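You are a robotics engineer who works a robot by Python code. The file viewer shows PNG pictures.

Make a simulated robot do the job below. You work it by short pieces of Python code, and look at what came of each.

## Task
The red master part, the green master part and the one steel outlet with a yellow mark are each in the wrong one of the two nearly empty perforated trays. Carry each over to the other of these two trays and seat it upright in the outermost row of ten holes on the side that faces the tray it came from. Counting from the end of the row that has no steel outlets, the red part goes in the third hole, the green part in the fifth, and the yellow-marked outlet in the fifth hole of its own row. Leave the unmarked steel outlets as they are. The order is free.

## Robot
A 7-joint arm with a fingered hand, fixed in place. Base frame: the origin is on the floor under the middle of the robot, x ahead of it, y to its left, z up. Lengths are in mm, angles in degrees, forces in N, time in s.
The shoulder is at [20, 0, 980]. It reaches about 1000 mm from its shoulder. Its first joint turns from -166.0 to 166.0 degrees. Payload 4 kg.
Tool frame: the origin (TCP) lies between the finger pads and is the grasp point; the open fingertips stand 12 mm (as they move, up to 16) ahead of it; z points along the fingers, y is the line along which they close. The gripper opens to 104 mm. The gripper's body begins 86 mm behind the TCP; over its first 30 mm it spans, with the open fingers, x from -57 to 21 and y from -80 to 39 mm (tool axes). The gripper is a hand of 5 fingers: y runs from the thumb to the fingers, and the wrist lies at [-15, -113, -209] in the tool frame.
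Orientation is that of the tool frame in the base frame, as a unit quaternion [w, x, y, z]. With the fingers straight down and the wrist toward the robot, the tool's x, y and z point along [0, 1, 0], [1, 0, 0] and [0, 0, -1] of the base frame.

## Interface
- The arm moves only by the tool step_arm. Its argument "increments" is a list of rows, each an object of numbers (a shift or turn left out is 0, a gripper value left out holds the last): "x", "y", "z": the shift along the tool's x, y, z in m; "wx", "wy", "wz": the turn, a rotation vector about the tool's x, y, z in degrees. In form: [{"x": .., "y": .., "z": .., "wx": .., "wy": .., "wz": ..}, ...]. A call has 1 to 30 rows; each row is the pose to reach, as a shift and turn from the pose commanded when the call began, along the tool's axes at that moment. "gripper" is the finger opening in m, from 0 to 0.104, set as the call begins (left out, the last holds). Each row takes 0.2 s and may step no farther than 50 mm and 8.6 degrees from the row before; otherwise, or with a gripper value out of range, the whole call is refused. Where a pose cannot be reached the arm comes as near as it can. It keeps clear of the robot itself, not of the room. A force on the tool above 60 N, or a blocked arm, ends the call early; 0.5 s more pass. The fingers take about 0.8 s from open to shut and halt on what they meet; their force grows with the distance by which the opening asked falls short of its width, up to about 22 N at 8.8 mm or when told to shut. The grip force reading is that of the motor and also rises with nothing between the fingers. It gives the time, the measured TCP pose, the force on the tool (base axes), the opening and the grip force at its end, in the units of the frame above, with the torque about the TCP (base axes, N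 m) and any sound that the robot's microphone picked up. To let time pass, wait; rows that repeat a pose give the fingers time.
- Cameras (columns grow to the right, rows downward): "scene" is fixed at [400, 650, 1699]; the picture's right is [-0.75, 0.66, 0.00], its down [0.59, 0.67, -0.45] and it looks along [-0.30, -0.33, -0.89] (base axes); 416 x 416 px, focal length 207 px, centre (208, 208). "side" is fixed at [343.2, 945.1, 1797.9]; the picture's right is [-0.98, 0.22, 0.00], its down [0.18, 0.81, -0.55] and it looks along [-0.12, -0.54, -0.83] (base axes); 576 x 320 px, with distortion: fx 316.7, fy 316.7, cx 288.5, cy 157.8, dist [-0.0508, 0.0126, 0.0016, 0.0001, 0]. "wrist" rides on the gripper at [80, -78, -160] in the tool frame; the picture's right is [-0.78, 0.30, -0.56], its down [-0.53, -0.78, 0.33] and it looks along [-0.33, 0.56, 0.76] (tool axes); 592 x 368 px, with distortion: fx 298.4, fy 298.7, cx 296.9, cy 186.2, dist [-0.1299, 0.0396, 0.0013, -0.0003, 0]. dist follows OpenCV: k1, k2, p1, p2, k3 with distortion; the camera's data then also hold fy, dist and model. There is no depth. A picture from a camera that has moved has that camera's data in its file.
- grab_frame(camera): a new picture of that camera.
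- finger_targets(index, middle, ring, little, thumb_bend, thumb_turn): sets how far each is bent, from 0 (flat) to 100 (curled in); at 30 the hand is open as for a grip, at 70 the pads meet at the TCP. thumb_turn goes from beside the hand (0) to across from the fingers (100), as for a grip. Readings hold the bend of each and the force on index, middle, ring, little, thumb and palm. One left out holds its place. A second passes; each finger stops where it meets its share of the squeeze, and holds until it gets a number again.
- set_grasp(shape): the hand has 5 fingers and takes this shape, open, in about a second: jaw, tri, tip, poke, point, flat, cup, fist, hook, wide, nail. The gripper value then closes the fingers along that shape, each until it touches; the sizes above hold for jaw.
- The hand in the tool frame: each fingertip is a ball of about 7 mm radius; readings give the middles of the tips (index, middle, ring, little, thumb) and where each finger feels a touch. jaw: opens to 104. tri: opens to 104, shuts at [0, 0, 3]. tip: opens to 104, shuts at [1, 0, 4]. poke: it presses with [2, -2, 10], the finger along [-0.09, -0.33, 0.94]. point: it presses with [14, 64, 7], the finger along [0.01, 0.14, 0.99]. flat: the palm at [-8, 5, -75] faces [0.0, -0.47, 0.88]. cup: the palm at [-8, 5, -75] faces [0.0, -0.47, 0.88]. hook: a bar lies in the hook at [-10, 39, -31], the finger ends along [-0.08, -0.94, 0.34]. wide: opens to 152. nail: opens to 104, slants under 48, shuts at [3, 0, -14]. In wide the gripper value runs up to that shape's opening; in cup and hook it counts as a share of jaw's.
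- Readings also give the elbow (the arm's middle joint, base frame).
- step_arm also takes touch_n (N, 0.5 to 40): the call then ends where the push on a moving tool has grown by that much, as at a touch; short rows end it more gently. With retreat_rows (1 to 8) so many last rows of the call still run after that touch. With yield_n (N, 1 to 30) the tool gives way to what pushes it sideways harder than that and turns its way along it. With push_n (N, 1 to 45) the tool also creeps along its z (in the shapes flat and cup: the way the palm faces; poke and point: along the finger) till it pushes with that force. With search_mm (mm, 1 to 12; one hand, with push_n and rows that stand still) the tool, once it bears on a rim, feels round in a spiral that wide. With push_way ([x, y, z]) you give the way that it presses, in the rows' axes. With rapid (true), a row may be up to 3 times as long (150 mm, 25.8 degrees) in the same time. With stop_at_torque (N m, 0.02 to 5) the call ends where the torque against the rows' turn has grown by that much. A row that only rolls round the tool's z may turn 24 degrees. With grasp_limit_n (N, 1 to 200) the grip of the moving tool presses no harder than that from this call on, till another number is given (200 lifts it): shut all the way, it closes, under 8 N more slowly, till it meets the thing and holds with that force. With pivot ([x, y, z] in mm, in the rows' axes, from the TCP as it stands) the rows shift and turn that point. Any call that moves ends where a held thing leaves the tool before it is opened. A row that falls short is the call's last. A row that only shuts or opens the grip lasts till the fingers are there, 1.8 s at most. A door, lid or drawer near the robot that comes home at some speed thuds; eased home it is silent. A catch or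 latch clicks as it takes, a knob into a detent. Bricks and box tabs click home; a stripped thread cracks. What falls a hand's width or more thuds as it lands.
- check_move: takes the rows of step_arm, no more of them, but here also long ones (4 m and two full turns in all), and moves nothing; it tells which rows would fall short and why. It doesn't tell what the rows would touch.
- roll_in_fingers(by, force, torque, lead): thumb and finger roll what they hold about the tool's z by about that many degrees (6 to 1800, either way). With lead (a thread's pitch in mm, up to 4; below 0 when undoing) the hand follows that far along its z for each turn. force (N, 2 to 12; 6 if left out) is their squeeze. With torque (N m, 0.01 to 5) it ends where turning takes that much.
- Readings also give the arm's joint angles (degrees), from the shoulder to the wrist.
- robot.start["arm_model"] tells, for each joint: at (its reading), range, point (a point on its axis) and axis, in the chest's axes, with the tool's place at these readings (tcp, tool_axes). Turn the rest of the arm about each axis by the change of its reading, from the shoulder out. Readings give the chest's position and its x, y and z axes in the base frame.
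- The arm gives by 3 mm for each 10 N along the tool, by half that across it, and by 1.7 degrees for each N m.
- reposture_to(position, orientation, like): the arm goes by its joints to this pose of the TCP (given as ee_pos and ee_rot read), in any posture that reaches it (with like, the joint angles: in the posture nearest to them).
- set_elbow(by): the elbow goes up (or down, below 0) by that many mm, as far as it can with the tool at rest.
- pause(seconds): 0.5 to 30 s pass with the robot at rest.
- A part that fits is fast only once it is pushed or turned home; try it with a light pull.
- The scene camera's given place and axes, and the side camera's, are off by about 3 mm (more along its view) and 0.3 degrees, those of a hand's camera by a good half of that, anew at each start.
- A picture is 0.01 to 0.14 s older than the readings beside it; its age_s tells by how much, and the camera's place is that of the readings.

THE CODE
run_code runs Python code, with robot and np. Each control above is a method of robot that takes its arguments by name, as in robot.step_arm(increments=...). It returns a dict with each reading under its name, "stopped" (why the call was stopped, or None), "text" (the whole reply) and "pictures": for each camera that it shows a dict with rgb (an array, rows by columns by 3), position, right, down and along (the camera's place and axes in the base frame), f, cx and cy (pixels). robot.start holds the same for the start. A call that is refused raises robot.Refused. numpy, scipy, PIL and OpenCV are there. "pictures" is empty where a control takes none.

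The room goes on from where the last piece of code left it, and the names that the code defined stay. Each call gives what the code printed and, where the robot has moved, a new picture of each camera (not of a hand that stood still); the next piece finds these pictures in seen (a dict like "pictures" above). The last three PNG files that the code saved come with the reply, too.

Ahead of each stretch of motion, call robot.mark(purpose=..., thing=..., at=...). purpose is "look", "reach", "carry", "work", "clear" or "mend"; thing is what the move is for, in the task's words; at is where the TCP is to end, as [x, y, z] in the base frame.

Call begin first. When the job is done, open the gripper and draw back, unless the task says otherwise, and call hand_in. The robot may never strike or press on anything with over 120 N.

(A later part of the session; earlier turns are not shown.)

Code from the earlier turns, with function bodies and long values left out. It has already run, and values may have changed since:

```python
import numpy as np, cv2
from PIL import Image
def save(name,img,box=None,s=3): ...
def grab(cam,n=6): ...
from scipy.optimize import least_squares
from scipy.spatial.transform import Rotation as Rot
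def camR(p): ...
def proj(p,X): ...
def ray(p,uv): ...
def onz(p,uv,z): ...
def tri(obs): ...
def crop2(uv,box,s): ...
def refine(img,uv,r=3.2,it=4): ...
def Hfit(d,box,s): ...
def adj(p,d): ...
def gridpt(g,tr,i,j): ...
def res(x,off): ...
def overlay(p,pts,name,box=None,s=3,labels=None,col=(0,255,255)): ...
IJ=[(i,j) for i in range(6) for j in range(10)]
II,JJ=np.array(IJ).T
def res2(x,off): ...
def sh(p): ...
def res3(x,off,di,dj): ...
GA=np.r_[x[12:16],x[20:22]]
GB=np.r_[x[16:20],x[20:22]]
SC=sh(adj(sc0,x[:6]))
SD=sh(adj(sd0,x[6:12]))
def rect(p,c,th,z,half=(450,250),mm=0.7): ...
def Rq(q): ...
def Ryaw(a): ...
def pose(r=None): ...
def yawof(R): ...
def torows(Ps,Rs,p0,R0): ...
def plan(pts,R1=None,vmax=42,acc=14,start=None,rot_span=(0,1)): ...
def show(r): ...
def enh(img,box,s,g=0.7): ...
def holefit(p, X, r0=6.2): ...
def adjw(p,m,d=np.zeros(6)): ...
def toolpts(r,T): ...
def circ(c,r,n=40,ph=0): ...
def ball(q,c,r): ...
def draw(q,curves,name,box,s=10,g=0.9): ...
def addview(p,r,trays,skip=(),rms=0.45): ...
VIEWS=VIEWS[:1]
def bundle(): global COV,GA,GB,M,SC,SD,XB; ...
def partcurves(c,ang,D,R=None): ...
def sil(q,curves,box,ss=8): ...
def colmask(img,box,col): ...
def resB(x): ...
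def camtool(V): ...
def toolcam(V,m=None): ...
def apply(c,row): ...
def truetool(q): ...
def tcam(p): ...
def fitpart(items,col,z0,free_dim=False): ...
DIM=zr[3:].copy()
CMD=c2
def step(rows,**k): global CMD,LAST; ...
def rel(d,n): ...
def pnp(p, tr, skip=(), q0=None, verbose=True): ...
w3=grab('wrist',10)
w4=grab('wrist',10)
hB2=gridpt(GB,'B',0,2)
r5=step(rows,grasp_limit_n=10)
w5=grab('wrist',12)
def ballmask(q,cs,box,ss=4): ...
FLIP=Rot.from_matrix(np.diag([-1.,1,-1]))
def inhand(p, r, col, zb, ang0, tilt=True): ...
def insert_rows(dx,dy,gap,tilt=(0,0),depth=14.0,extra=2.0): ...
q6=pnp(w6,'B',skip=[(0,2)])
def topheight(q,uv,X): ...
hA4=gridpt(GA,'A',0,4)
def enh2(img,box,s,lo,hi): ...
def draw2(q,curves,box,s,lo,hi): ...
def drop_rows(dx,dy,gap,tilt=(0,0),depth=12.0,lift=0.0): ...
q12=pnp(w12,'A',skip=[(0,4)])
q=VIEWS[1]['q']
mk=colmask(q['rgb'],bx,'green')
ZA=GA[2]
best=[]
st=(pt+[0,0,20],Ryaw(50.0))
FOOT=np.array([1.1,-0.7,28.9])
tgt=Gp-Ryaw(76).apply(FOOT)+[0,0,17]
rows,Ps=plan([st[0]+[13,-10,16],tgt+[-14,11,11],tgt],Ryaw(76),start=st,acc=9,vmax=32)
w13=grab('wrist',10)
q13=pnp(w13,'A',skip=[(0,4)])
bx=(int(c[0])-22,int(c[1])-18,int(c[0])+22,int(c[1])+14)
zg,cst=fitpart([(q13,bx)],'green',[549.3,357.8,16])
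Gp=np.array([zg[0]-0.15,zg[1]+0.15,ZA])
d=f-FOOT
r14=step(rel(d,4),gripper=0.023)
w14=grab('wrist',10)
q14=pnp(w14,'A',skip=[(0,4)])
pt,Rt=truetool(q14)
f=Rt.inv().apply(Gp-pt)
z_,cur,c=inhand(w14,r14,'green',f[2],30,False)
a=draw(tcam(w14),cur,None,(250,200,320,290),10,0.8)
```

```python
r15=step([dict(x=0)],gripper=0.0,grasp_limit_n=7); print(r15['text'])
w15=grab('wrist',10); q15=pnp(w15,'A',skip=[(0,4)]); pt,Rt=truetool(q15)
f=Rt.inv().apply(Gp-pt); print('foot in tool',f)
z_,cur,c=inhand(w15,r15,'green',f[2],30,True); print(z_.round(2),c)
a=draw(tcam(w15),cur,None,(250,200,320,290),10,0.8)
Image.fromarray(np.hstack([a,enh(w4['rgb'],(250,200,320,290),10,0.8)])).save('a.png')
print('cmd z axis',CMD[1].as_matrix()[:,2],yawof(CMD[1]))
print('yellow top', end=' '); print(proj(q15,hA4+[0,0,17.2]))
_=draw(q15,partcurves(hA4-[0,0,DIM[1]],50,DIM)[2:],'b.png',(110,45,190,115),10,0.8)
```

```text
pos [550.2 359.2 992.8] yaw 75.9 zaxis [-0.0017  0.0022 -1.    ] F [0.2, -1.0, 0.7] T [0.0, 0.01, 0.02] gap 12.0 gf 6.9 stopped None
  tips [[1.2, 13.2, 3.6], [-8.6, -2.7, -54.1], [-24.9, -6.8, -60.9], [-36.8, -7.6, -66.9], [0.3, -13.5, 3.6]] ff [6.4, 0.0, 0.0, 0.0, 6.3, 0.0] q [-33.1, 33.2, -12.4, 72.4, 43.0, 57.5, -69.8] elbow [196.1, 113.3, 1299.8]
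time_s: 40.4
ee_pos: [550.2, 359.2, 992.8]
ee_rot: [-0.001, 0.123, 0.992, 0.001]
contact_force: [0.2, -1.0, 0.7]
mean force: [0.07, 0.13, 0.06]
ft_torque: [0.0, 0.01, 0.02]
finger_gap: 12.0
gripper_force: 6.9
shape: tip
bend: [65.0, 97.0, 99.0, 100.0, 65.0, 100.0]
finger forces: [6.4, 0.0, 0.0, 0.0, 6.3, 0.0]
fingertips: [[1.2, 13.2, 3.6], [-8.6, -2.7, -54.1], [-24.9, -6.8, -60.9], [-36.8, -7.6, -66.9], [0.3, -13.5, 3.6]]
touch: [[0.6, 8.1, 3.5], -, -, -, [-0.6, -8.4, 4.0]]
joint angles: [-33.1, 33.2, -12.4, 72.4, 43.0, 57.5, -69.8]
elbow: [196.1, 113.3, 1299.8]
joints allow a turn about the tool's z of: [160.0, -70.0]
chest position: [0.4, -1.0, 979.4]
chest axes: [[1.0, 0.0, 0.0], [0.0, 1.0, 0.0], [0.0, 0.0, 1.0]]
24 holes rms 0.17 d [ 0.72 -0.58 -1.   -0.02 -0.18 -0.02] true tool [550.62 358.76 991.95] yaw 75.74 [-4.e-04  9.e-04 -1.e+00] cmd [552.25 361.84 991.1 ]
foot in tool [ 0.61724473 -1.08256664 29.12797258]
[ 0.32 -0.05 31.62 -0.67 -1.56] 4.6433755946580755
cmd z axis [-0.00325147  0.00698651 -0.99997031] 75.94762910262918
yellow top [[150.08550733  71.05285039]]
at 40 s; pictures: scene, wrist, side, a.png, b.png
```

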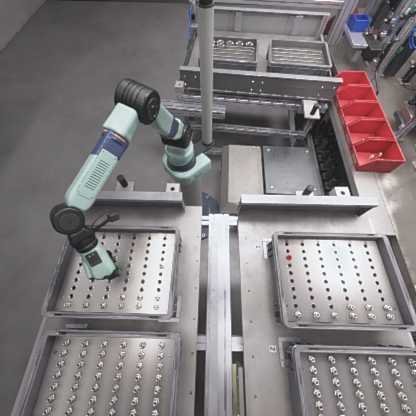

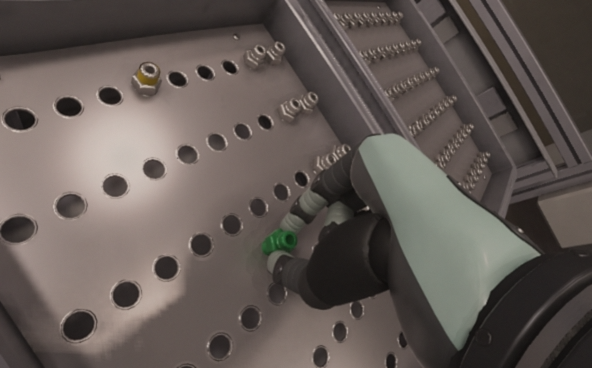

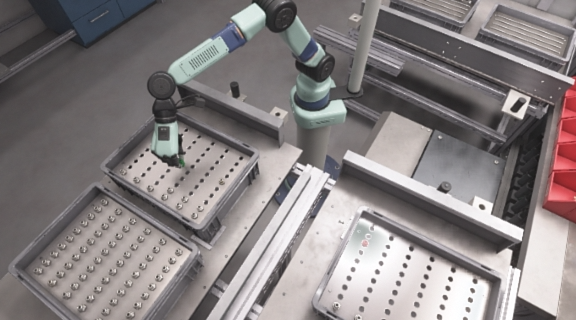

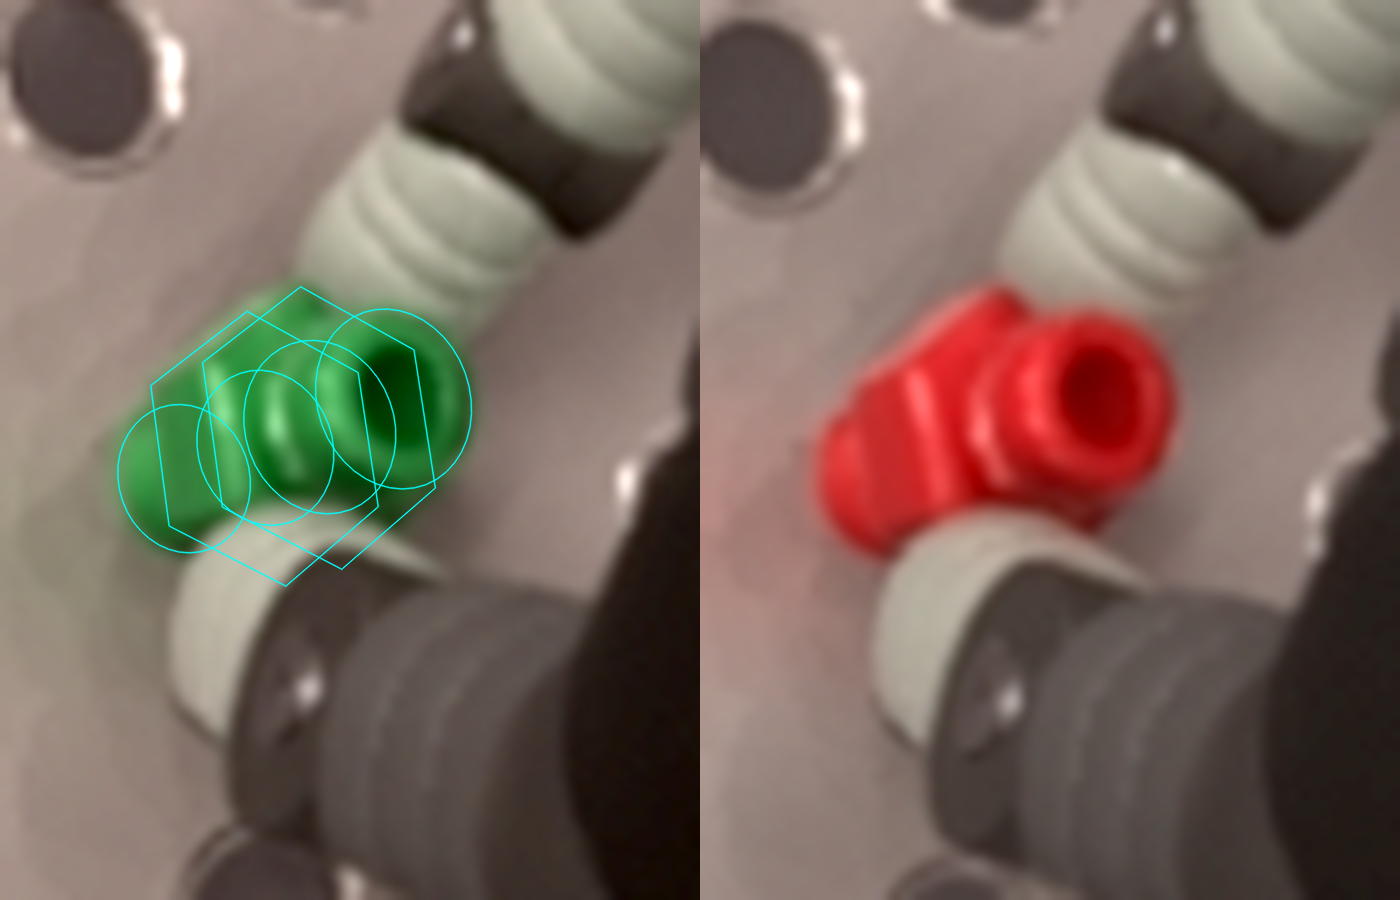

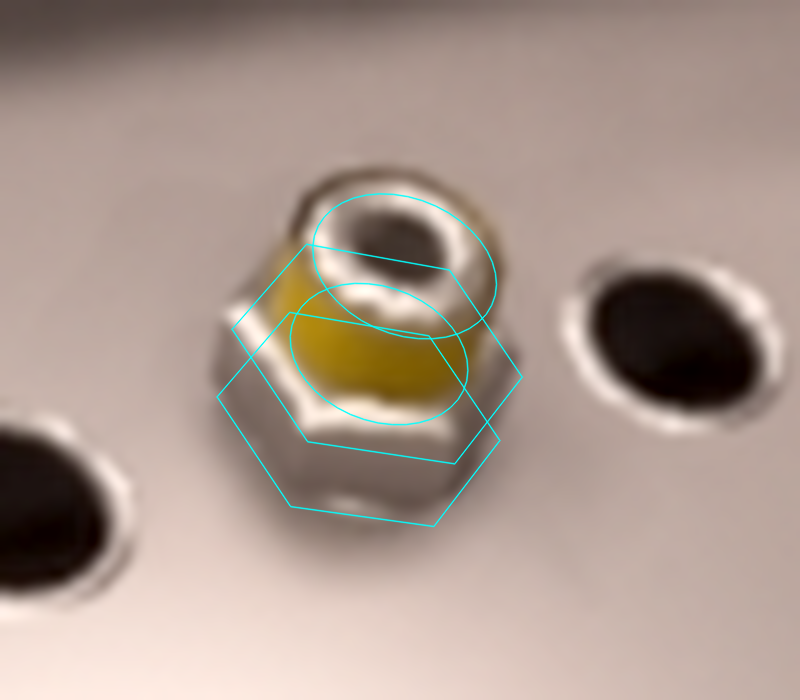

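```python
print('yellow top',tri([(q12,crop2((591,437),(230,195),10)),(q15,crop2((398,245),(110,45),10))]),hA4)
def Rtilt(yaw,zx,zy): return Rot.from_rotvec([zy,-zx,0])*Ryaw(yaw)
Rc=Rtilt(75.95,-0.0035,0.005); print(Rc.as_matrix()[:,2])
hB4=gridpt(GB,'B',0,4); R_=Ryaw(76); tgt=hB4-R_.apply([1.2,-0.5,29.1])+[0,0,6]; print(hB4,tgt)
p0=pt.copy()
rows,Ps=plan([p0+[0,0,25],p0+[-22,20,58],(335,572,1066),tgt+[27,-24,60],tgt+[0,0,28],tgt],R_,start=(pt,Rc),acc=8,vmax=44,rot_span=(0.1,0.85))
print(len(rows),Ps.round(0).tolist()); t=robot.check_move(increments=rows)['text']; print(t)
assert 'every row is in reach' in t
robot.mark(purpose="carry",thing="green master part",at=[118,759,980])
r16=step(rows,grasp_limit_n=10)
w16=grab('wrist',16); q16=pnp(w16,'B',skip=[(0,2),(0,4)]); pt,Rt=truetool(q16)
print('hole in tool',Rt.inv().apply(hB4-pt),'down',Rt.inv().apply([0,0,-1]))
for tl in (False,True): z_,cur,c=inhand(w16,r16,'green',29.1,30,tl); print(z_.round(2),c)
a=draw(q16,[circ(hB4,6.4)]+[pt+Rt.apply(c_) for c_ in cur],None,(240,200,320,290),10,0.8)
Image.fromarray(np.hstack([a,enh(w5['rgb'],(240,200,320,290),10,0.8)])).save('a.png')
overlay(q16,gridpt(GB,'B',II,JJ),'b.png',None,2.5,[f'{i}{j}' for i,j in IJ])
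```

```text
yellow top (array([435.68940342, 446.83108077, 980.5809023 ]), [array([-0.24,  0.34]), array([ 0.36, -0.18])]) [436.42743793 445.73303228 962.82080806]
[-0.00349998  0.00499997 -0.99998138]
[116.40415338 758.91796791 963.08991408] [117.6894692  759.1128095  998.18991408]
21 [[551.0, 359.0, 997.0], [551.0, 359.0, 1009.0], [548.0, 361.0, 1029.0], [533.0, 375.0, 1048.0], [507.0, 399.0, 1054.0], [477.0, 430.0, 1059.0], [447.0, 460.0, 1062.0], [417.0, 491.0, 1064.0], [387.0, 522.0, 1065.0], [357.0, 552.0, 1066.0], [325.0, 581.0, 1066.0], [293.0, 610.0, 1066.0], [260.0, 638.0, 1065.0], [227.0, 665.0, 1064.0], [194.0, 693.0, 1062.0], [162.0, 720.0, 1060.0], [135.0, 743.0, 1054.0], [120.0, 757.0, 1035.0], [118.0, 759.0, 1015.0], [118.0, 759.0, 1003.0], [118.0, 759.0, 998.0]]
every row is in reach
fingertips at the last pose, as now bent (base frame): [[120.0, 774.0, 994.0], [125.0, 756.0, 1051.0], [141.0, 748.0, 1059.0], [151.0, 744.0, 1065.0], [115.0, 747.0, 995.0]]
pos [118.8 758.2 996.7] yaw 75.9 zaxis [-0.0017  0.0022 -1.    ] F [-0.1, 0.0, -0.4] T [0.0, -0.01, 0.01] gap 11.4 gf 10.0 stopped None
  tips [[0.9, 12.1, 3.7], [-7.5, -1.8, -57.8], [-24.6, -3.7, -65.6], [-36.9, -5.1, -70.2], [1.6, -12.9, 3.4]] ff [8.3, 0.0, 0.1, 0.0, 9.3, 0.1] q [-91.1, 46.8, -19.5, 50.2, 14.1, 47.8, 0.5] elbow [15.8, 280.2, 1239.6]
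25 holes rms 0.11 d [ 0.41 -1.58  0.62  0.01 -0.17 -0.01] true tool [117.33 758.95 997.91] yaw 75.78 [-0.      0.0012 -1.    ] cmd [119.33 762.2  998.03]
hole in tool [ 0.88101633 -0.30279997 34.82264284] down [-3.27068680e-04 -1.15517603e-03  9.99999279e-01]
[ 1.65  0.15 25.64 -5.69 -0.34] 14.886218861378186
[ 0.94  1.32 24.08 -8.92 -2.67] 6.454963460884943
at 45 s; pictures: scene, wrist, side, a.png, b.png
```

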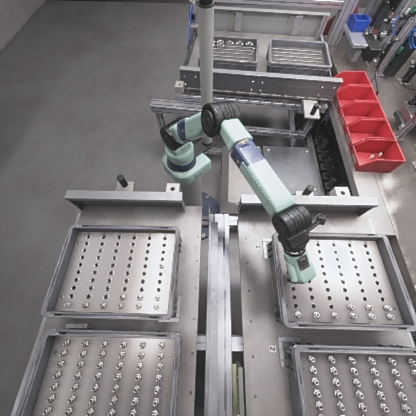

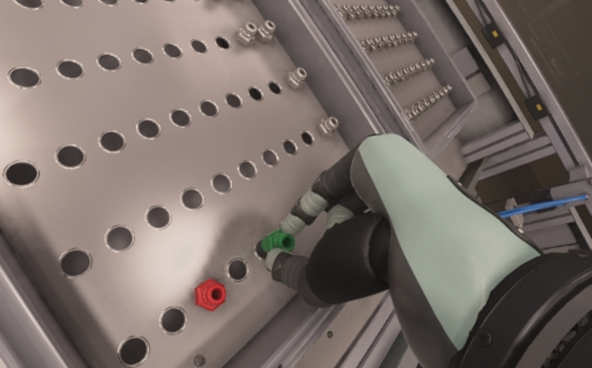

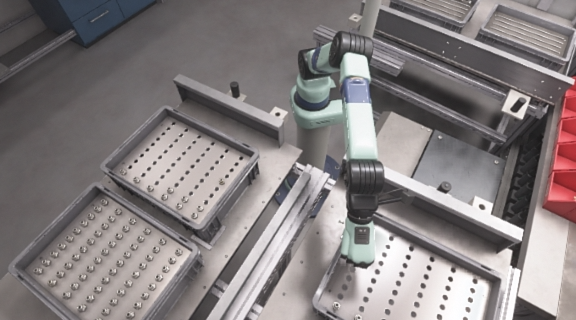

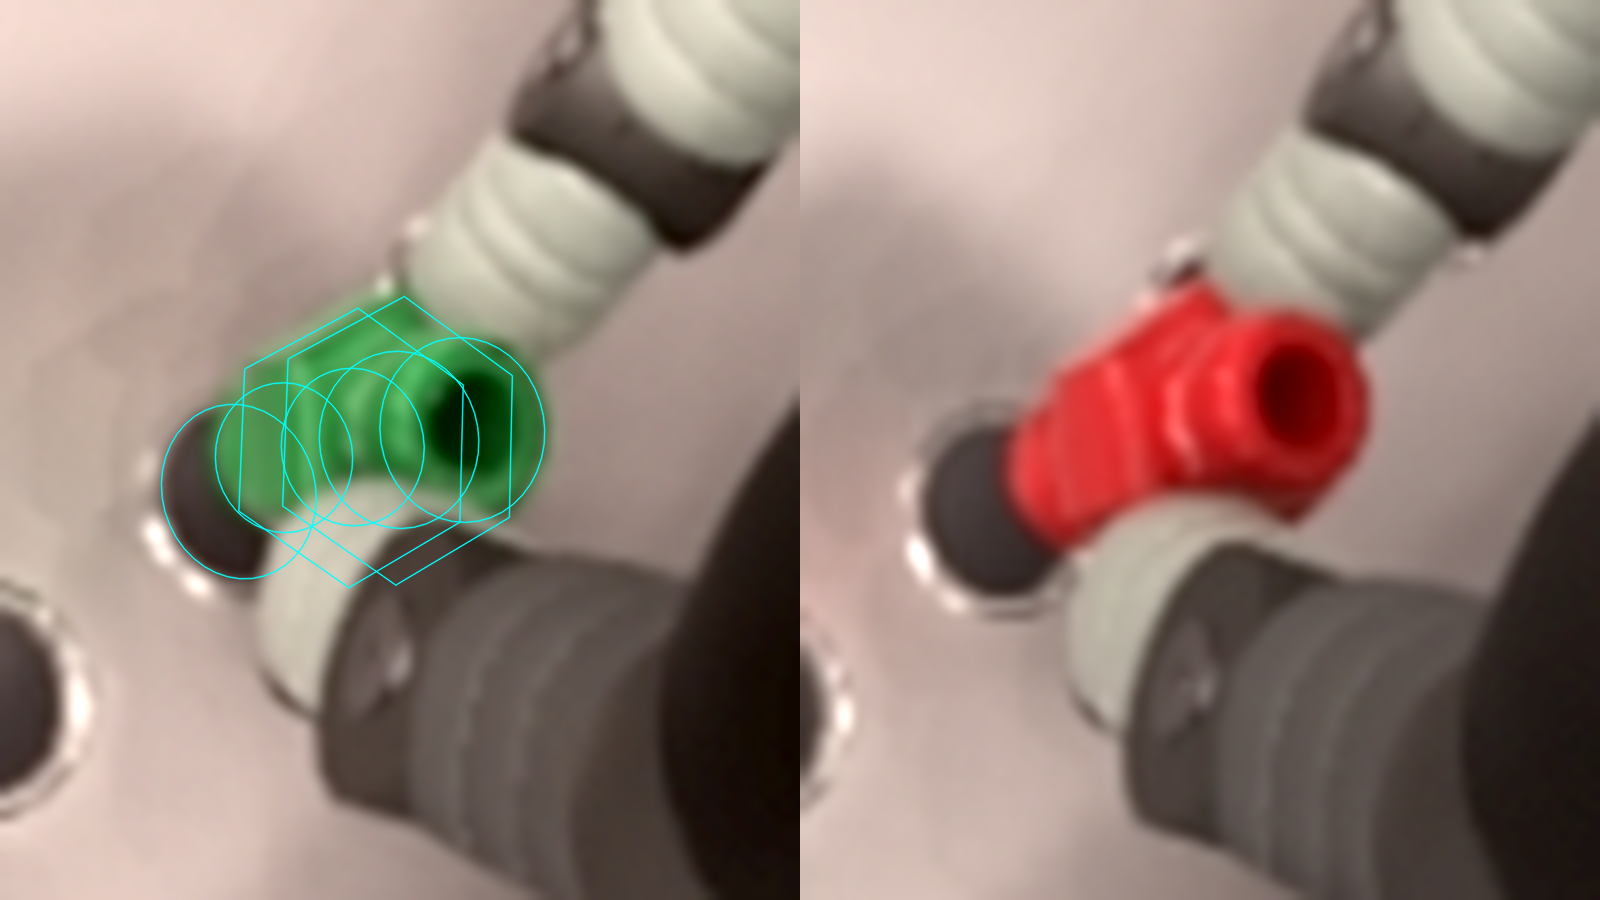

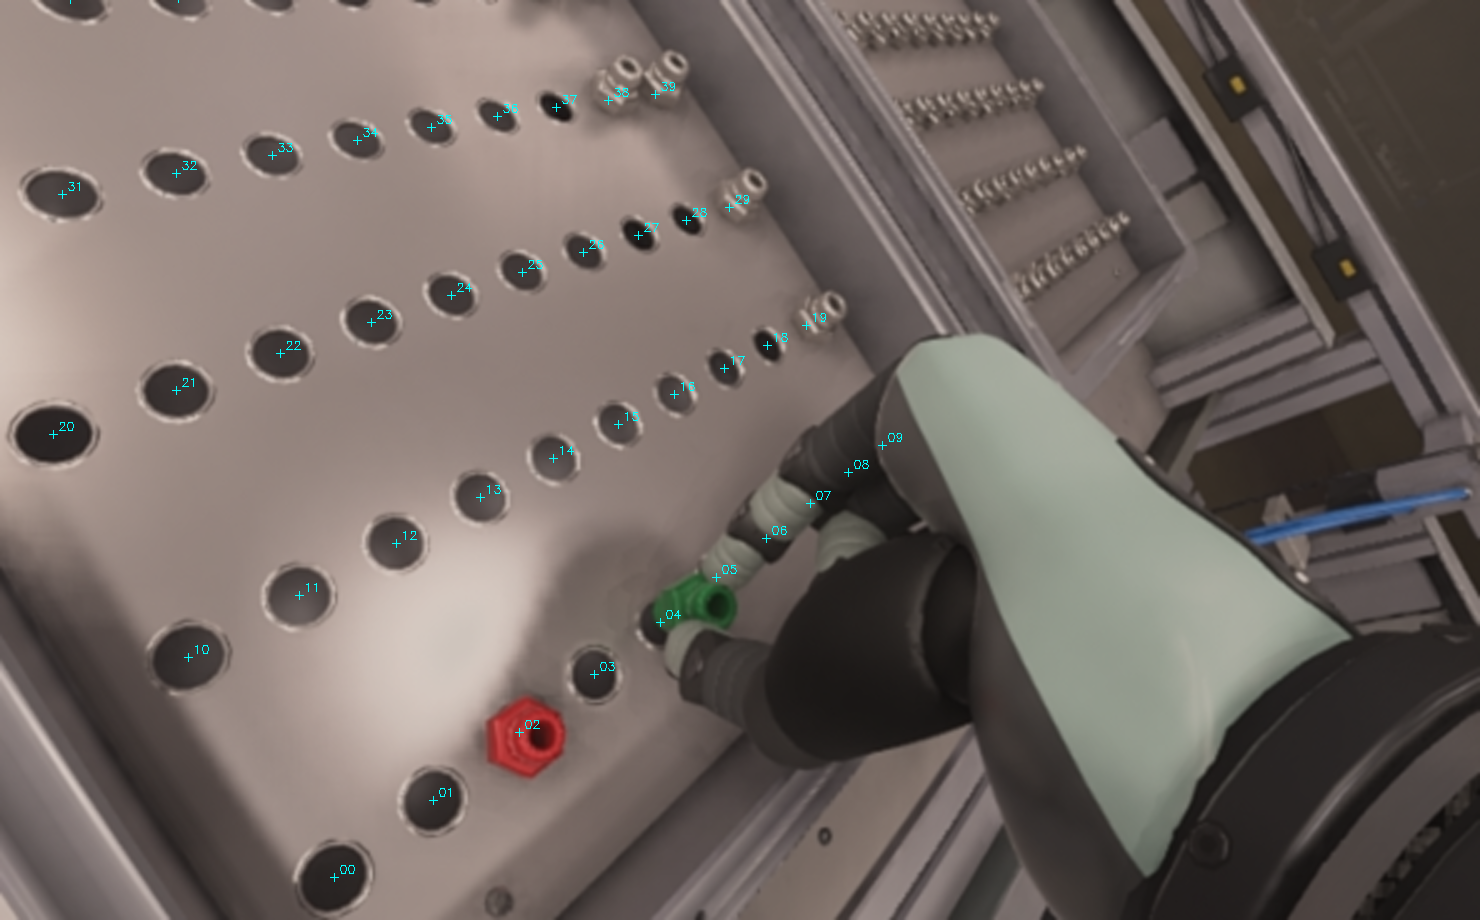

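```python
print(r16['text'])
w16=grab('wrist',24)
def borecentre(img,c0,r=7):
    g=img[...,:2].astype(np.float32).max(2); x0,y0=int(c0[0]),int(c0[1]); s=8
    a=cv2.resize(g[y0-r-2:y0+r+3,x0-r-2:x0+r+3],None,fx=s,fy=s,interpolation=cv2.INTER_CUBIC); cc=a.shape[0]//2
    lo=a[cc-16:cc+16,cc-16:cc+16].min(); hi=np.percentile(a,60); m=(a<lo+0.45*(hi-lo)).astype(np.uint8)
    n,lab=cv2.connectedComponents(m); m=(lab==lab[cc,cc]).astype(np.uint8); C=max(cv2.findContours(m,cv2.RETR_EXTERNAL,cv2.CHAIN_APPROX_NONE)[0],key=len)
    e=cv2.fitEllipse(C); return np.array([(e[0][0]+.5)/s-.5+x0-r-2,(e[0][1]+.5)/s-.5+y0-r-2]),np.array(e[1])/s,e[2]
def colmask(img,box,col):
    a=img[box[1]:box[3],box[0]:box[2]].astype(np.float32)
    if col=='red': m=(a[...,0]-a[...,1])/(a[...,0]+a[...,1]+5); return np.clip((m-0.10)/(0.5-0.10),0,1)
    m=(a[...,1]-a[...,0])/(a[...,0]+a[...,1]+5); return np.clip((m-0.0)/(0.24),0,1)
def inhand2(p,r,col,zb,c0,ang0=30):
    q=tcam(p); bx=(255,222,305,262); mk=colmask(p['rgb'],bx,col); T=r['fingertips']
    ok=~ballmask(q,[(np.array([1.0,-14,3.6]),9.3)],bx); bc=borecentre(p['rgb'],c0)
    def Rz(z): return Rot.from_rotvec(np.radians([z[3],z[4],0]))*FLIP
    def cur(z): return partcurves([z[0],z[1],zb],z[2],DIM,Rz(z))
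    f=lambda z:np.r_[((sil(q,cur(z),bx)-mk)*ok).ravel(),(proj(q,np.array([z[0],z[1],zb])+Rz(z).apply([0,0,DIM[5]]))[0]-bc[0])*1.5]
    z0=np.array([0.8,0,ang0,-3,0]); o=least_squares(lambda d:f(z0+d-100),np.full(5,100.),diff_step=0.002,loss='soft_l1',f_scale=0.3); z=z0+o.x-100
    ax=Rz(z).apply([0,0,1]); foot=np.array([z[0],z[1],zb]); 
    print('zb',zb,z.round(2),'cost %.2f'%o.cost,'axis at z=3.6',(foot+ax*(3.6-zb)/ax[2]).round(2),'bore',bc[0].round(2),bc[1].round(2),round(bc[2]))
    return z,cur(z),foot,ax
inhand2(w5,r5,'red',28.8,(289,239)); inhand2(w14,r14,'green',29.4,(289,240)); a15=inhand2(w15,r15,'green',29.1,(289,239))
fits={zb:inhand2(w16,r16,'green',zb,(287,242)) for zb in (27.5,29,30.5)}
b=(252,220,302,260)
Image.fromarray(np.vstack([np.hstack([enh2(w[ 'rgb'],b,14,10,190),draw2(tcam(w),c_,b,14,10,190)]) for w,c_ in ((w15,a15[1]),(w16,fits[29][1]))])).save('a.png')
sd=grab('side',8); sc=grab('scene',8)
u=proj(SD,hB4+[0,0,20])[0].astype(int); v=proj(SC,hB4+[0,0,20])[0].astype(int)
Image.fromarray(np.hstack([enh(sd['rgb'],(u[0]-20,u[1]-20,u[0]+20,u[1]+20),16,1),enh(sc['rgb'],(v[0]-20,v[1]-20,v[0]+20,v[1]+20),16,1)])).save('b.png')
```

```text
time_s: 45.2
ee_pos: [118.8, 758.2, 996.7]
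ee_rot: [-0.001, 0.123, 0.992, 0.001]
contact_force: [-0.1, 0.0, -0.4]
ft_torque: [0.0, -0.01, 0.01]
finger_gap: 11.4
gripper_force: 10.0
shape: tip
bend: [66.0, 100.0, 100.0, 100.0, 66.0, 100.0]
finger forces: [8.3, 0.0, 0.1, 0.0, 9.3, 0.1]
fingertips: [[0.9, 12.1, 3.7], [-7.5, -1.8, -57.8], [-24.6, -3.7, -65.6], [-36.9, -5.1, -70.2], [1.6, -12.9, 3.4]]
touch: [[0.7, 8.7, 5.4], -, -, -, [1.1, -8.5, 3.7]]
joint angles: [-91.1, 46.8, -19.5, 50.2, 14.1, 47.8, 0.5]
elbow: [15.8, 280.2, 1239.6]
joints allow a turn about the tool's z of: [60.0, -60.0]
chest position: [0.4, -1.0, 979.4]
chest axes: [[1.0, 0.0, 0.0], [0.0, 1.0, 0.0], [0.0, 0.0, 1.0]]
zb 28.8 [ 1.36 -0.81 28.09  0.39 -0.  ] cost 1.79 axis at z=3.6 [ 1.36 -0.64  3.6 ] bore [288.83 238.98] [6.29 8.96] 2
zb 29.4 [ 2.100e-01 -8.600e-01  2.787e+01  1.000e-02 -1.390e+00] cost 1.00 axis at z=3.6 [ 0.84 -0.86  3.6 ] bore [288.58 239.87] [6.46 9.  ] 2
zb 29.1 [ 0.32 -0.28 31.88  0.23 -1.61] cost 1.06 axis at z=3.6 [ 1.03 -0.18  3.6 ] bore [289.03 238.88] [6.84 9.31] 173
zb 27.5 [ 1.61  0.52 24.97 -8.48 -2.76] cost 2.77 axis at z=3.6 [ 2.77 -3.04  3.6 ] bore [286.58 241.9 ] [ 8.24 10.05] 10
zb 29 [ 1.08  1.21 25.59 -8.32 -2.27] cost 2.47 axis at z=3.6 [ 2.1  -2.51  3.6 ] bore [286.58 241.9 ] [ 8.24 10.05] 10
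zb 30.5 [ 0.62  1.86 24.16 -8.09 -1.66] cost 2.20 axis at z=3.6 [ 1.41 -1.96  3.6 ] bore [286.58 241.9 ] [ 8.24 10.05] 10
at 45 s; pictures: a.png, b.png
```

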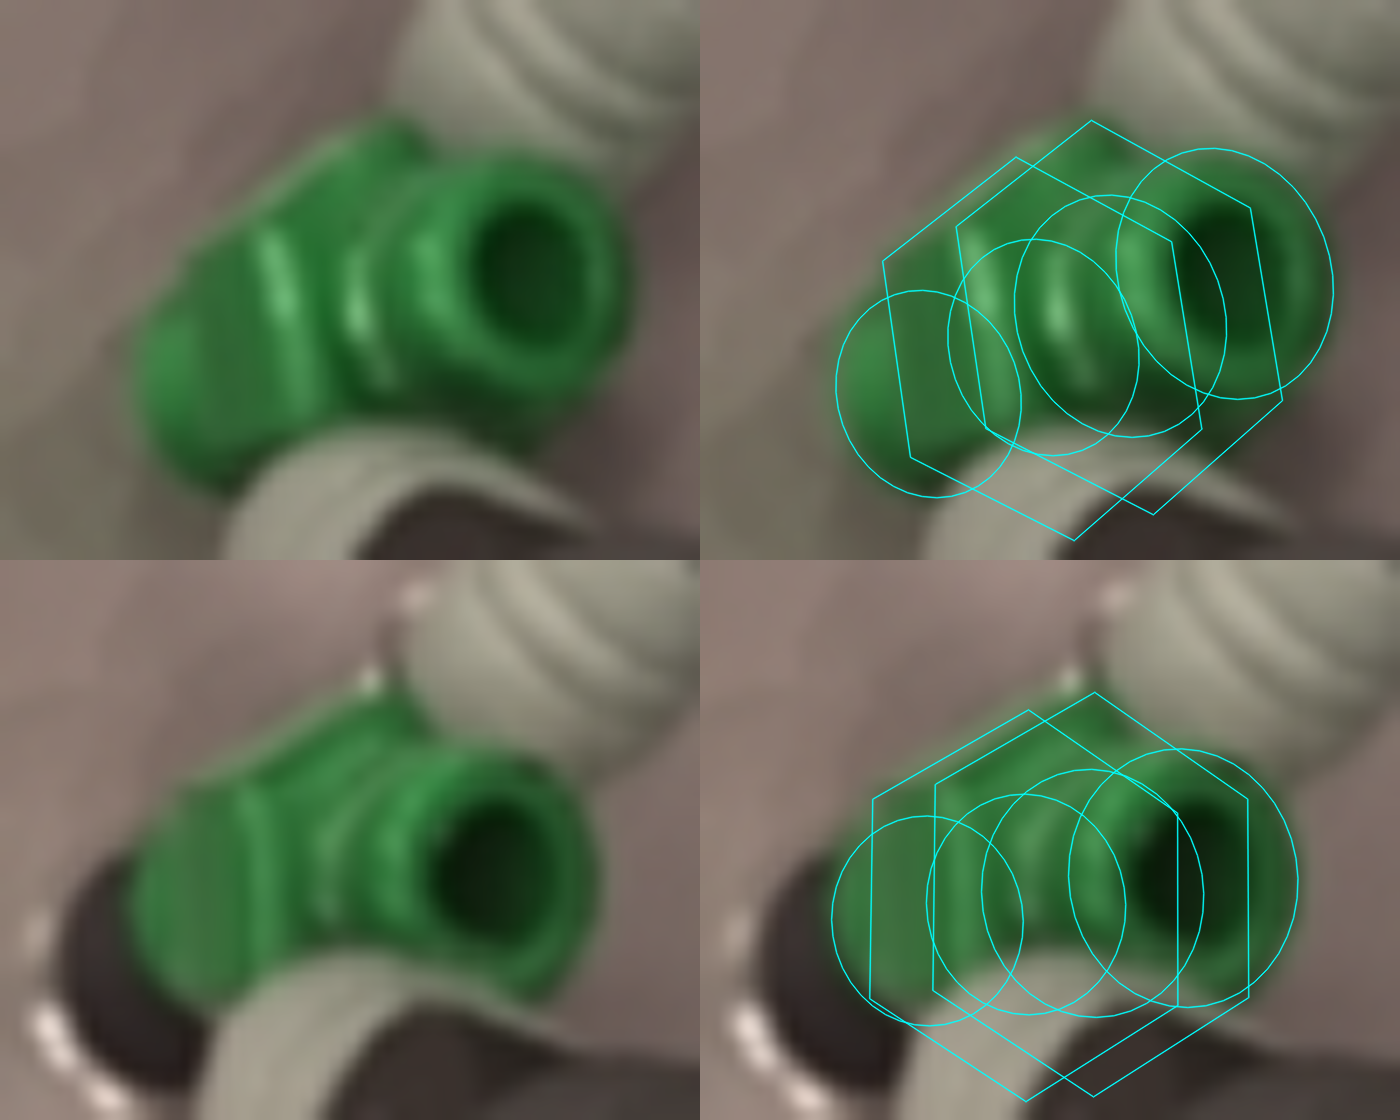

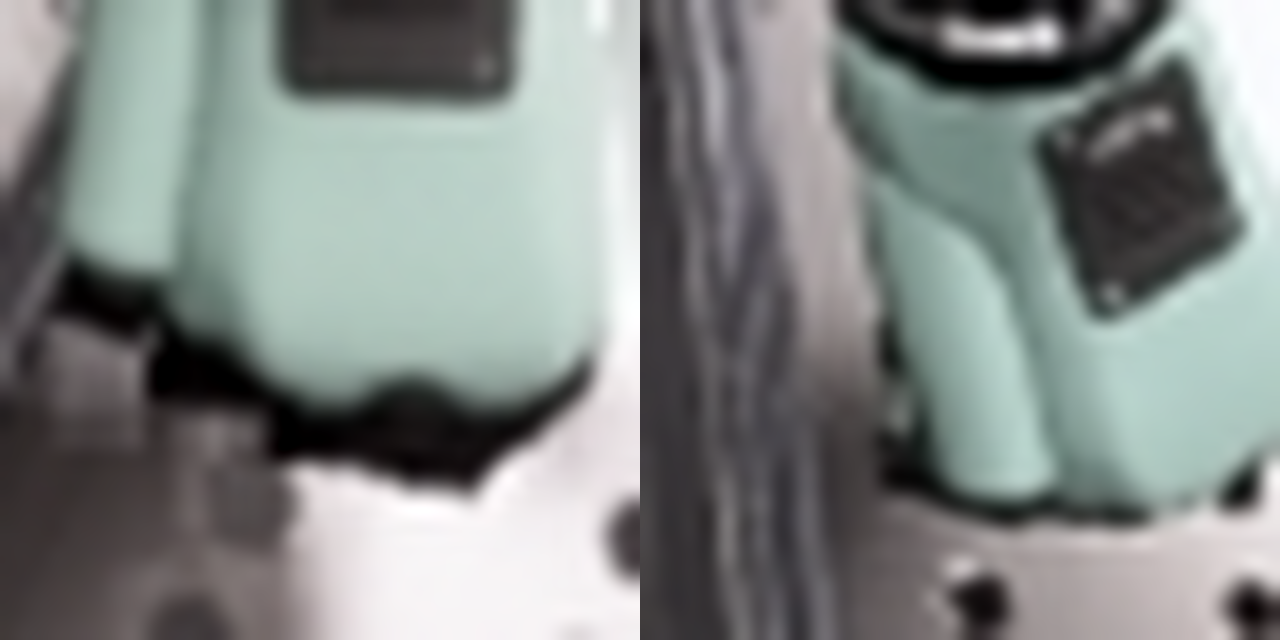

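```python
foot=np.array([0.7,1.9,30.8]); ax=(Rot.from_rotvec(np.radians([-8.1,-0.8,0]))*FLIP).apply([0,0,1])
up=Rt.inv().apply([0,0,1]); k=np.cross(ax,up); rv=k/np.linalg.norm(k)*np.arcsin(np.linalg.norm(k)); print(ax,np.degrees(rv))
hole=Rt.inv().apply(hB4-pt); goal=hole+up*4.0
rows=[]
for f_ in (0.15,0.5,0.85,1.0):
    Rr=Rot.from_rotvec(rv*f_); p_=foot+(goal-foot)*f_-Rr.apply(foot); w_=np.degrees(rv*f_)
    rows.append(dict(x=p_[0]/1000,y=p_[1]/1000,z=p_[2]/1000,wx=w_[0],wy=w_[1],wz=w_[2]))
rows=[{a:float(b) for a,b in r_.items()} for r_ in rows]; print(rows[-1])
robot.mark(purpose="mend",thing="green master part",at=(pt+Rt.apply(p_)).round().tolist())
r17=step(rows)
w17=grab('wrist',20); q17=pnp(w17,'B',skip=[(0,2),(0,4)]); pt,Rt=truetool(q17)
print('hole in tool',Rt.inv().apply(hB4-pt),'down',Rt.inv().apply([0,0,-1]))
fits={zb:inhand2(w17,r17,'green',zb,(287,242)) for zb in (29,31,33)}
for zb,F in fits.items(): print(zb,'foot-hole (base)',(pt+Rt.apply(F[2])-hB4).round(2),'axis',Rt.apply(F[3]).round(3))
_=draw(q17,[circ(hB4,6.4)]+[pt+Rt.apply(c_) for c_ in fits[31][1]],'a.png',(240,200,320,290),12,0.8)
```

```text
[ 0.01391572 -0.14089665 -0.98992651] [8.16616968e+00 7.81427591e-01 3.57358734e-03]
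{'x': -0.00023810404345599168, 'y': 0.00219518477914445, 'z': 7.743836983125973e-05, 'wx': 8.166169681532262, 'wy': 0.7814275909095216, 'wz': 0.0035735873367875454}
pos [118.  763.6 998. ] yaw 75.8 zaxis [-0.047  -0.1348 -0.9898] F [-0.9, -0.1, -0.3] T [0.01, -0.01, -0.03] gap 11.0 gf 9.8 stopped None
  tips [[0.9, 12.1, 3.7], [-7.5, -1.8, -57.8], [-24.6, -3.7, -65.6], [-36.9, -5.1, -70.2], [0.0, -13.5, 2.9]] ff [8.2, 0.1, 0.0, 0.0, 9.2, 0.0] q [-87.7, 54.1, -18.4, 34.6, 14.6, 63.9, 1.9] elbow [33.9, 307.4, 1204.9]
28 holes rms 0.11 d [ 0.37  0.88 -0.3   0.01 -0.12  0.02] true tool [118.31 762.92 997.69] yaw 75.78 [-0.0445 -0.1363 -0.9897] cmd [120.09 764.27 997.96]
hole in tool [ 0.52454343  0.64388017 34.86850052] down [-0.00957128  0.14301463  0.98967429]
zb 29 [ 0.77  0.69 28.09 -7.78 -0.58] cost 2.71 axis at z=3.6 [ 1.03 -2.78  3.6 ] bore [287.85 243.56] [ 7.89 10.59] 175
zb 31 [ 3.000e-02  1.510e+00  2.991e+01 -7.320e+00  2.000e-02] cost 2.37 axis at z=3.6 [ 0.02 -2.    3.6 ] bore [287.85 243.56] [ 7.89 10.59] 175
zb 33 [-0.62  2.38 29.63 -6.97  0.8 ] cost 2.12 axis at z=3.6 [-1.03 -1.22  3.6 ] bore [287.85 243.56] [ 7.89 10.59] 175
29 foot-hole (base) [0.03 0.91 5.8 ] axis [0.001 0.008 1.   ]
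31 foot-hole (base) [0.86 1.24 3.7 ] axis [0.013 0.013 1.   ]
33 foot-hole (base) [1.61 1.64 1.59] axis [0.028 0.015 0.999]
at 47 s; pictures: scene, wrist, side, a.png
```

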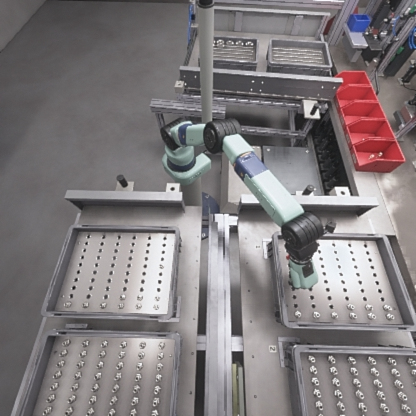

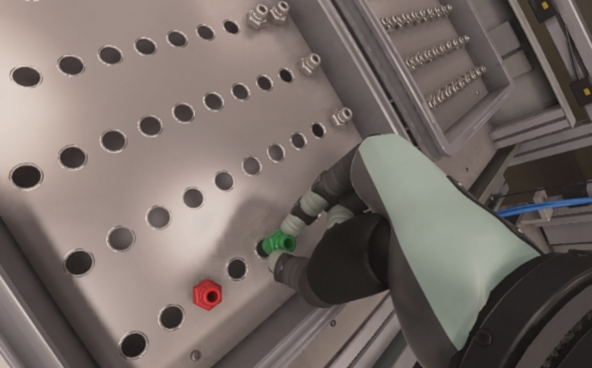

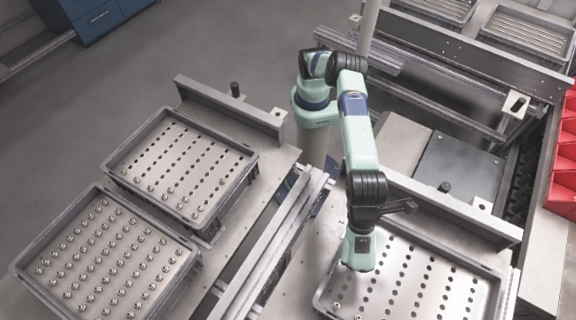

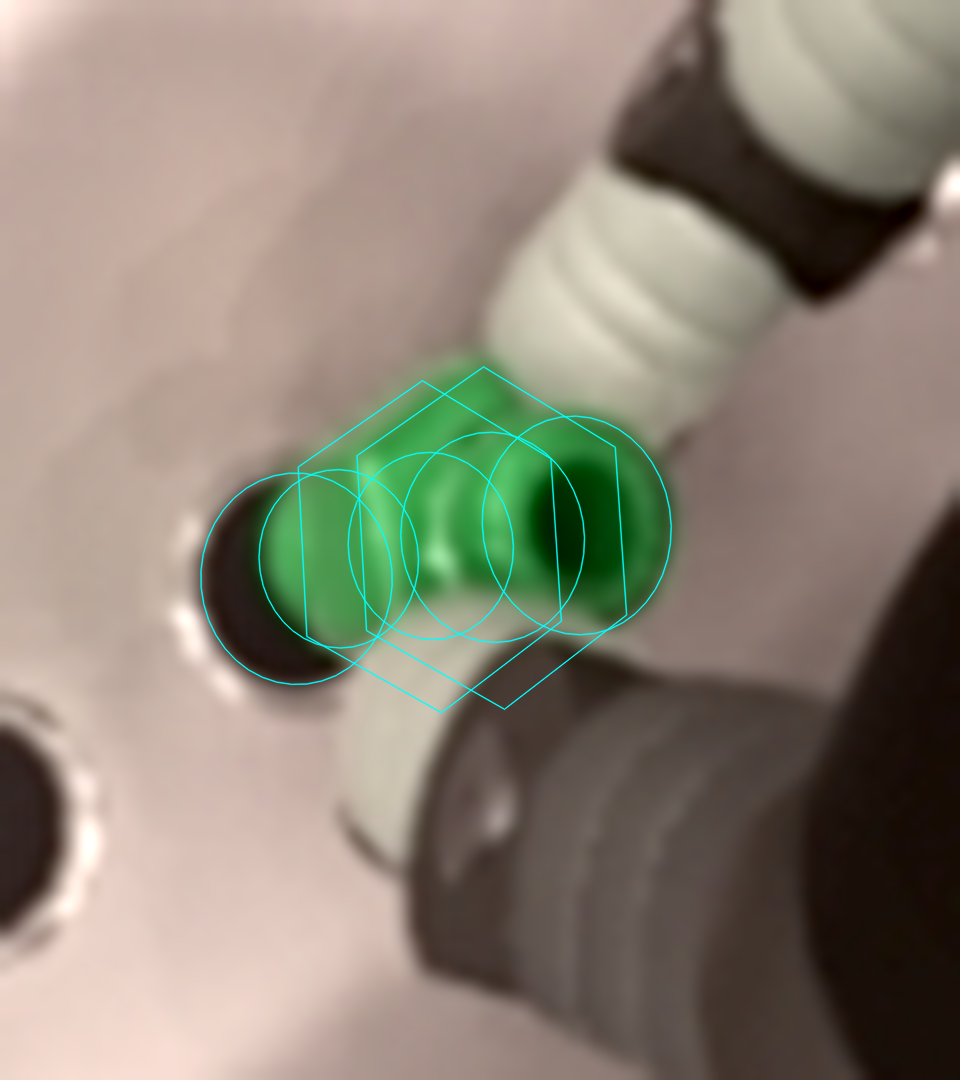

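```python
zs=[0.8,2.2,3.5,4.6,5.7,7,9,11.5,13.5,14.8,15.7,16.6,17.5,18.4,19.3,20.2]; fr=[0.6]+[1]*(len(zs)-1)
rows=[]
for z_,f_ in zip(zs,fr):
    d=Rt.inv().apply([-0.5*f_,-1.4*f_,-z_])/1000; rows.append(dict(x=float(d[0]),y=float(d[1]),z=float(d[2])))
robot.mark(purpose="carry",thing="green master part",at=[118,762,981])
pt17=pt.copy()
r18=step(rows,touch_n=3)
w18=grab('wrist',16); q18=pnp(w18,'B',skip=[(0,2),(0,4)]); pt,Rt=truetool(q18); print('moved',pt-pt17)
bc=borecentre(w18['rgb'],(288,243)); print(bc,topheight(q18,bc[0],hB4))
_=draw(q18,partcurves(hB4-[0,0,DIM[1]],16,DIM)[2:],'a.png',(240,200,320,290),12,0.8)
```

```text
pos [117.9 762.1 992.9] yaw 75.8 zaxis [-0.047  -0.1348 -0.9898] F [-0.5, 0.5, 2.4] T [0.0, 0.0, -0.01] gap 11.5 gf 10.2 stopped stopped in row 8: the force on the tool changed by as much as was asked; the commanded pose now lies on the row's line, as far along as the tool got
  tips [[0.9, 12.1, 3.7], [-7.5, -1.8, -57.8], [-24.6, -3.7, -65.6], [-36.9, -5.1, -70.2], [0.0, -13.5, 2.9]] ff [8.7, 0.1, 0.1, 0.0, 10.0, 0.0] q [-87.8, 53.9, -18.3, 35.7, 14.5, 63.0, 1.8] elbow [31.3, 304.7, 1206.2]
time_s: 48.9
ee_pos: [117.9, 762.1, 992.9]
ee_rot: [-0.015, 0.124, 0.99, -0.07]
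contact_force: [-0.5, 0.5, 2.4]
ft_torque: [0.0, 0.0, -0.01]
finger_gap: 11.5
gripper_force: 10.2
shape: tip
bend: [66.0, 100.0, 100.0, 100.0, 66.0, 100.0]
finger forces: [8.7, 0.1, 0.1, 0.0, 10.0, 0.0]
fingertips: [[0.9, 12.1, 3.7], [-7.5, -1.8, -57.8], [-24.6, -3.7, -65.6], [-36.9, -5.1, -70.2], [0.0, -13.5, 2.9]]
touch: [[0.3, 6.8, 5.2], -, -, -, [-0.2, -8.2, 3.5]]
joint angles: [-87.8, 53.9, -18.3, 35.7, 14.5, 63.0, 1.8]
elbow: [31.3, 304.7, 1206.2]
joints allow a turn about the tool's z of: [40.0, -40.0]
chest position: [0.4, -1.0, 979.4]
chest axes: [[1.0, 0.0, 0.0], [0.0, 1.0, 0.0], [0.0, 0.0, 1.0]]
stopped in row 8: the force on the tool changed by as much as was asked; the commanded pose now lies on the row's line, as far along as the tool got
28 holes rms 0.11 d [-0.06 -0.43 -0.01  0.   -0.14  0.03] true tool [118.04 762.16 993.18] yaw 75.77 [-0.0442 -0.137  -0.9896] cmd [117.9 762.1 992.9]
moved [-0.26806567 -0.75751097 -4.50850753]
(array([287.39413452, 243.47897816]), array([7.70866251, 9.98387718]), 3.383258104324341) (np.float64(30.37), array([0.07, 0.55]))
at 49 s; pictures: scene, wrist, side, a.png
```

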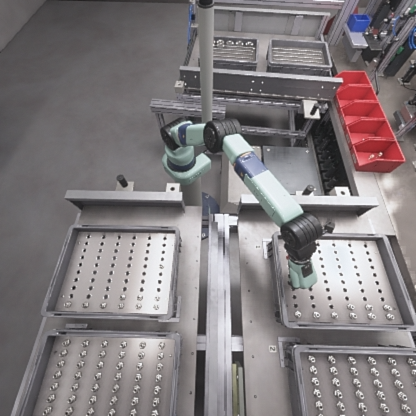

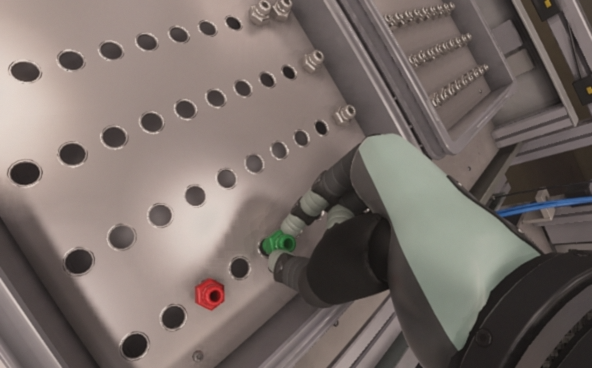

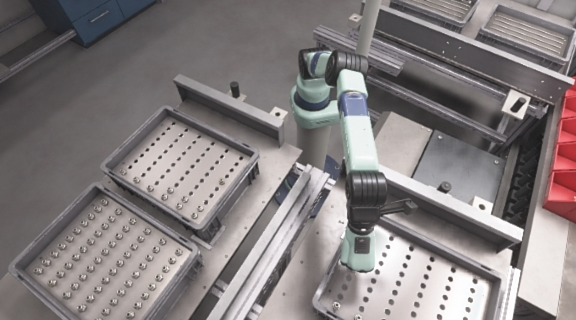

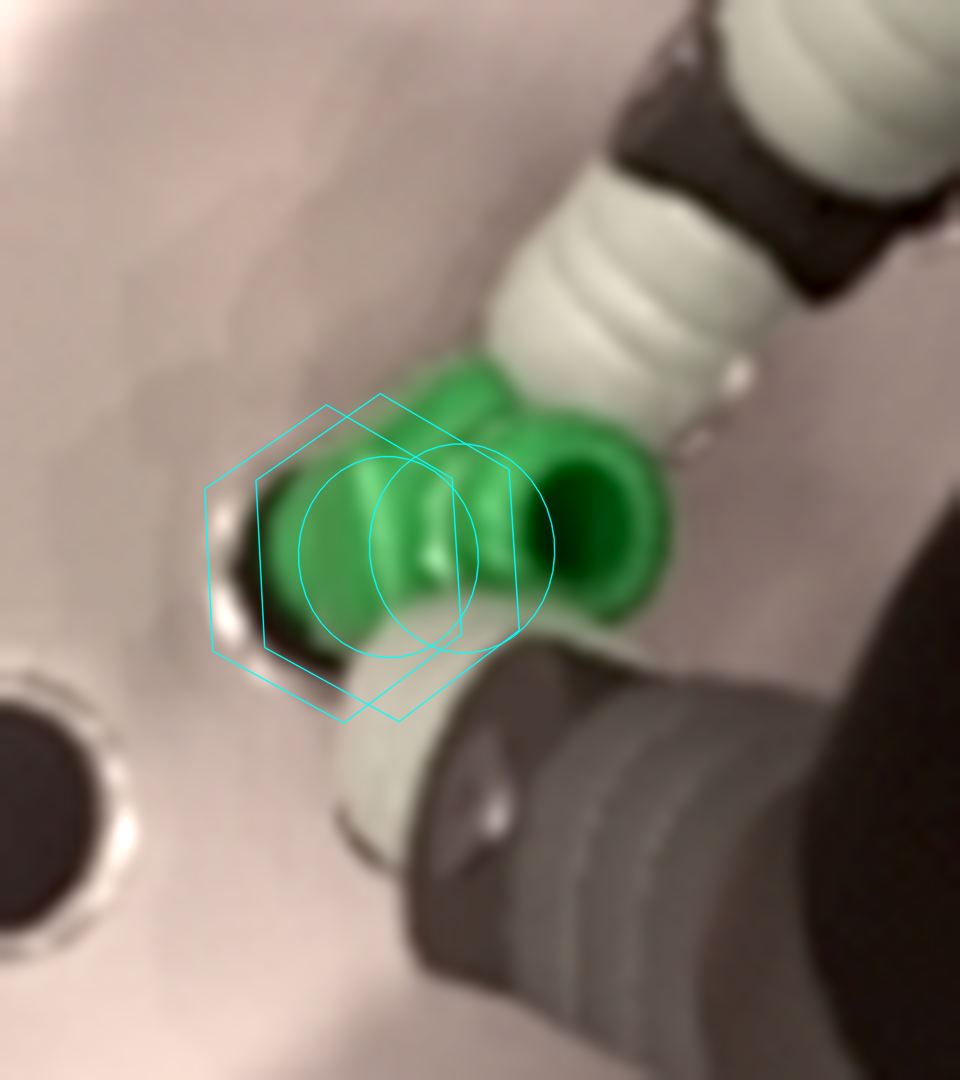

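```python
h=Rt.inv().apply(hB4-pt); print('hole in tool',h)
F=inhand2(w18,r18,'green',h[2],(288,243)); off=pt+Rt.apply(F[2])-hB4; print('foot-hole',off.round(2),'axis',Rt.apply(F[3]).round(3))
def rectp(q,c,half=14,mm=0.04,lo=10,hi=200):
    a=np.arange(-half,half,mm); A,B=np.meshgrid(a,-a); X=c+np.c_[A.ravel(),B.ravel(),0*A.ravel()]
    uv=proj(q,X).astype(np.float32); im=cv2.remap(q['rgb'].astype(np.float32),uv[:,0].reshape(A.shape),uv[:,1].reshape(A.shape),cv2.INTER_CUBIC)
    im=(255*np.clip((im-lo)/(hi-lo),0,1)).astype(np.uint8).copy(); n=len(a)//2
    cv2.circle(im,(n,n),int(6.4/mm),(0,255,255),1); cv2.circle(im,(n,n),int(5.3/mm),(255,255,0),1); cv2.drawMarker(im,(n,n),(0,255,255)); return im
Image.fromarray(np.hstack([rectp(q18,hB4),rectp(q6,hB2)])).save('a.png')
```

```text
hole in tool [ 0.50884725  0.81077651 30.29065373]
zb 30.29065373111888 [-0.1   1.52 29.56 -8.17 -1.28] cost 2.27 axis at z=3.6 [ 0.5  -2.32  3.6 ] bore [287.39 243.48] [7.71 9.98] 3
foot-hole [ 0.76  0.53 -0.11] axis [-0.012  0.005  1.   ]
at 49 s; pictures: a.png
```

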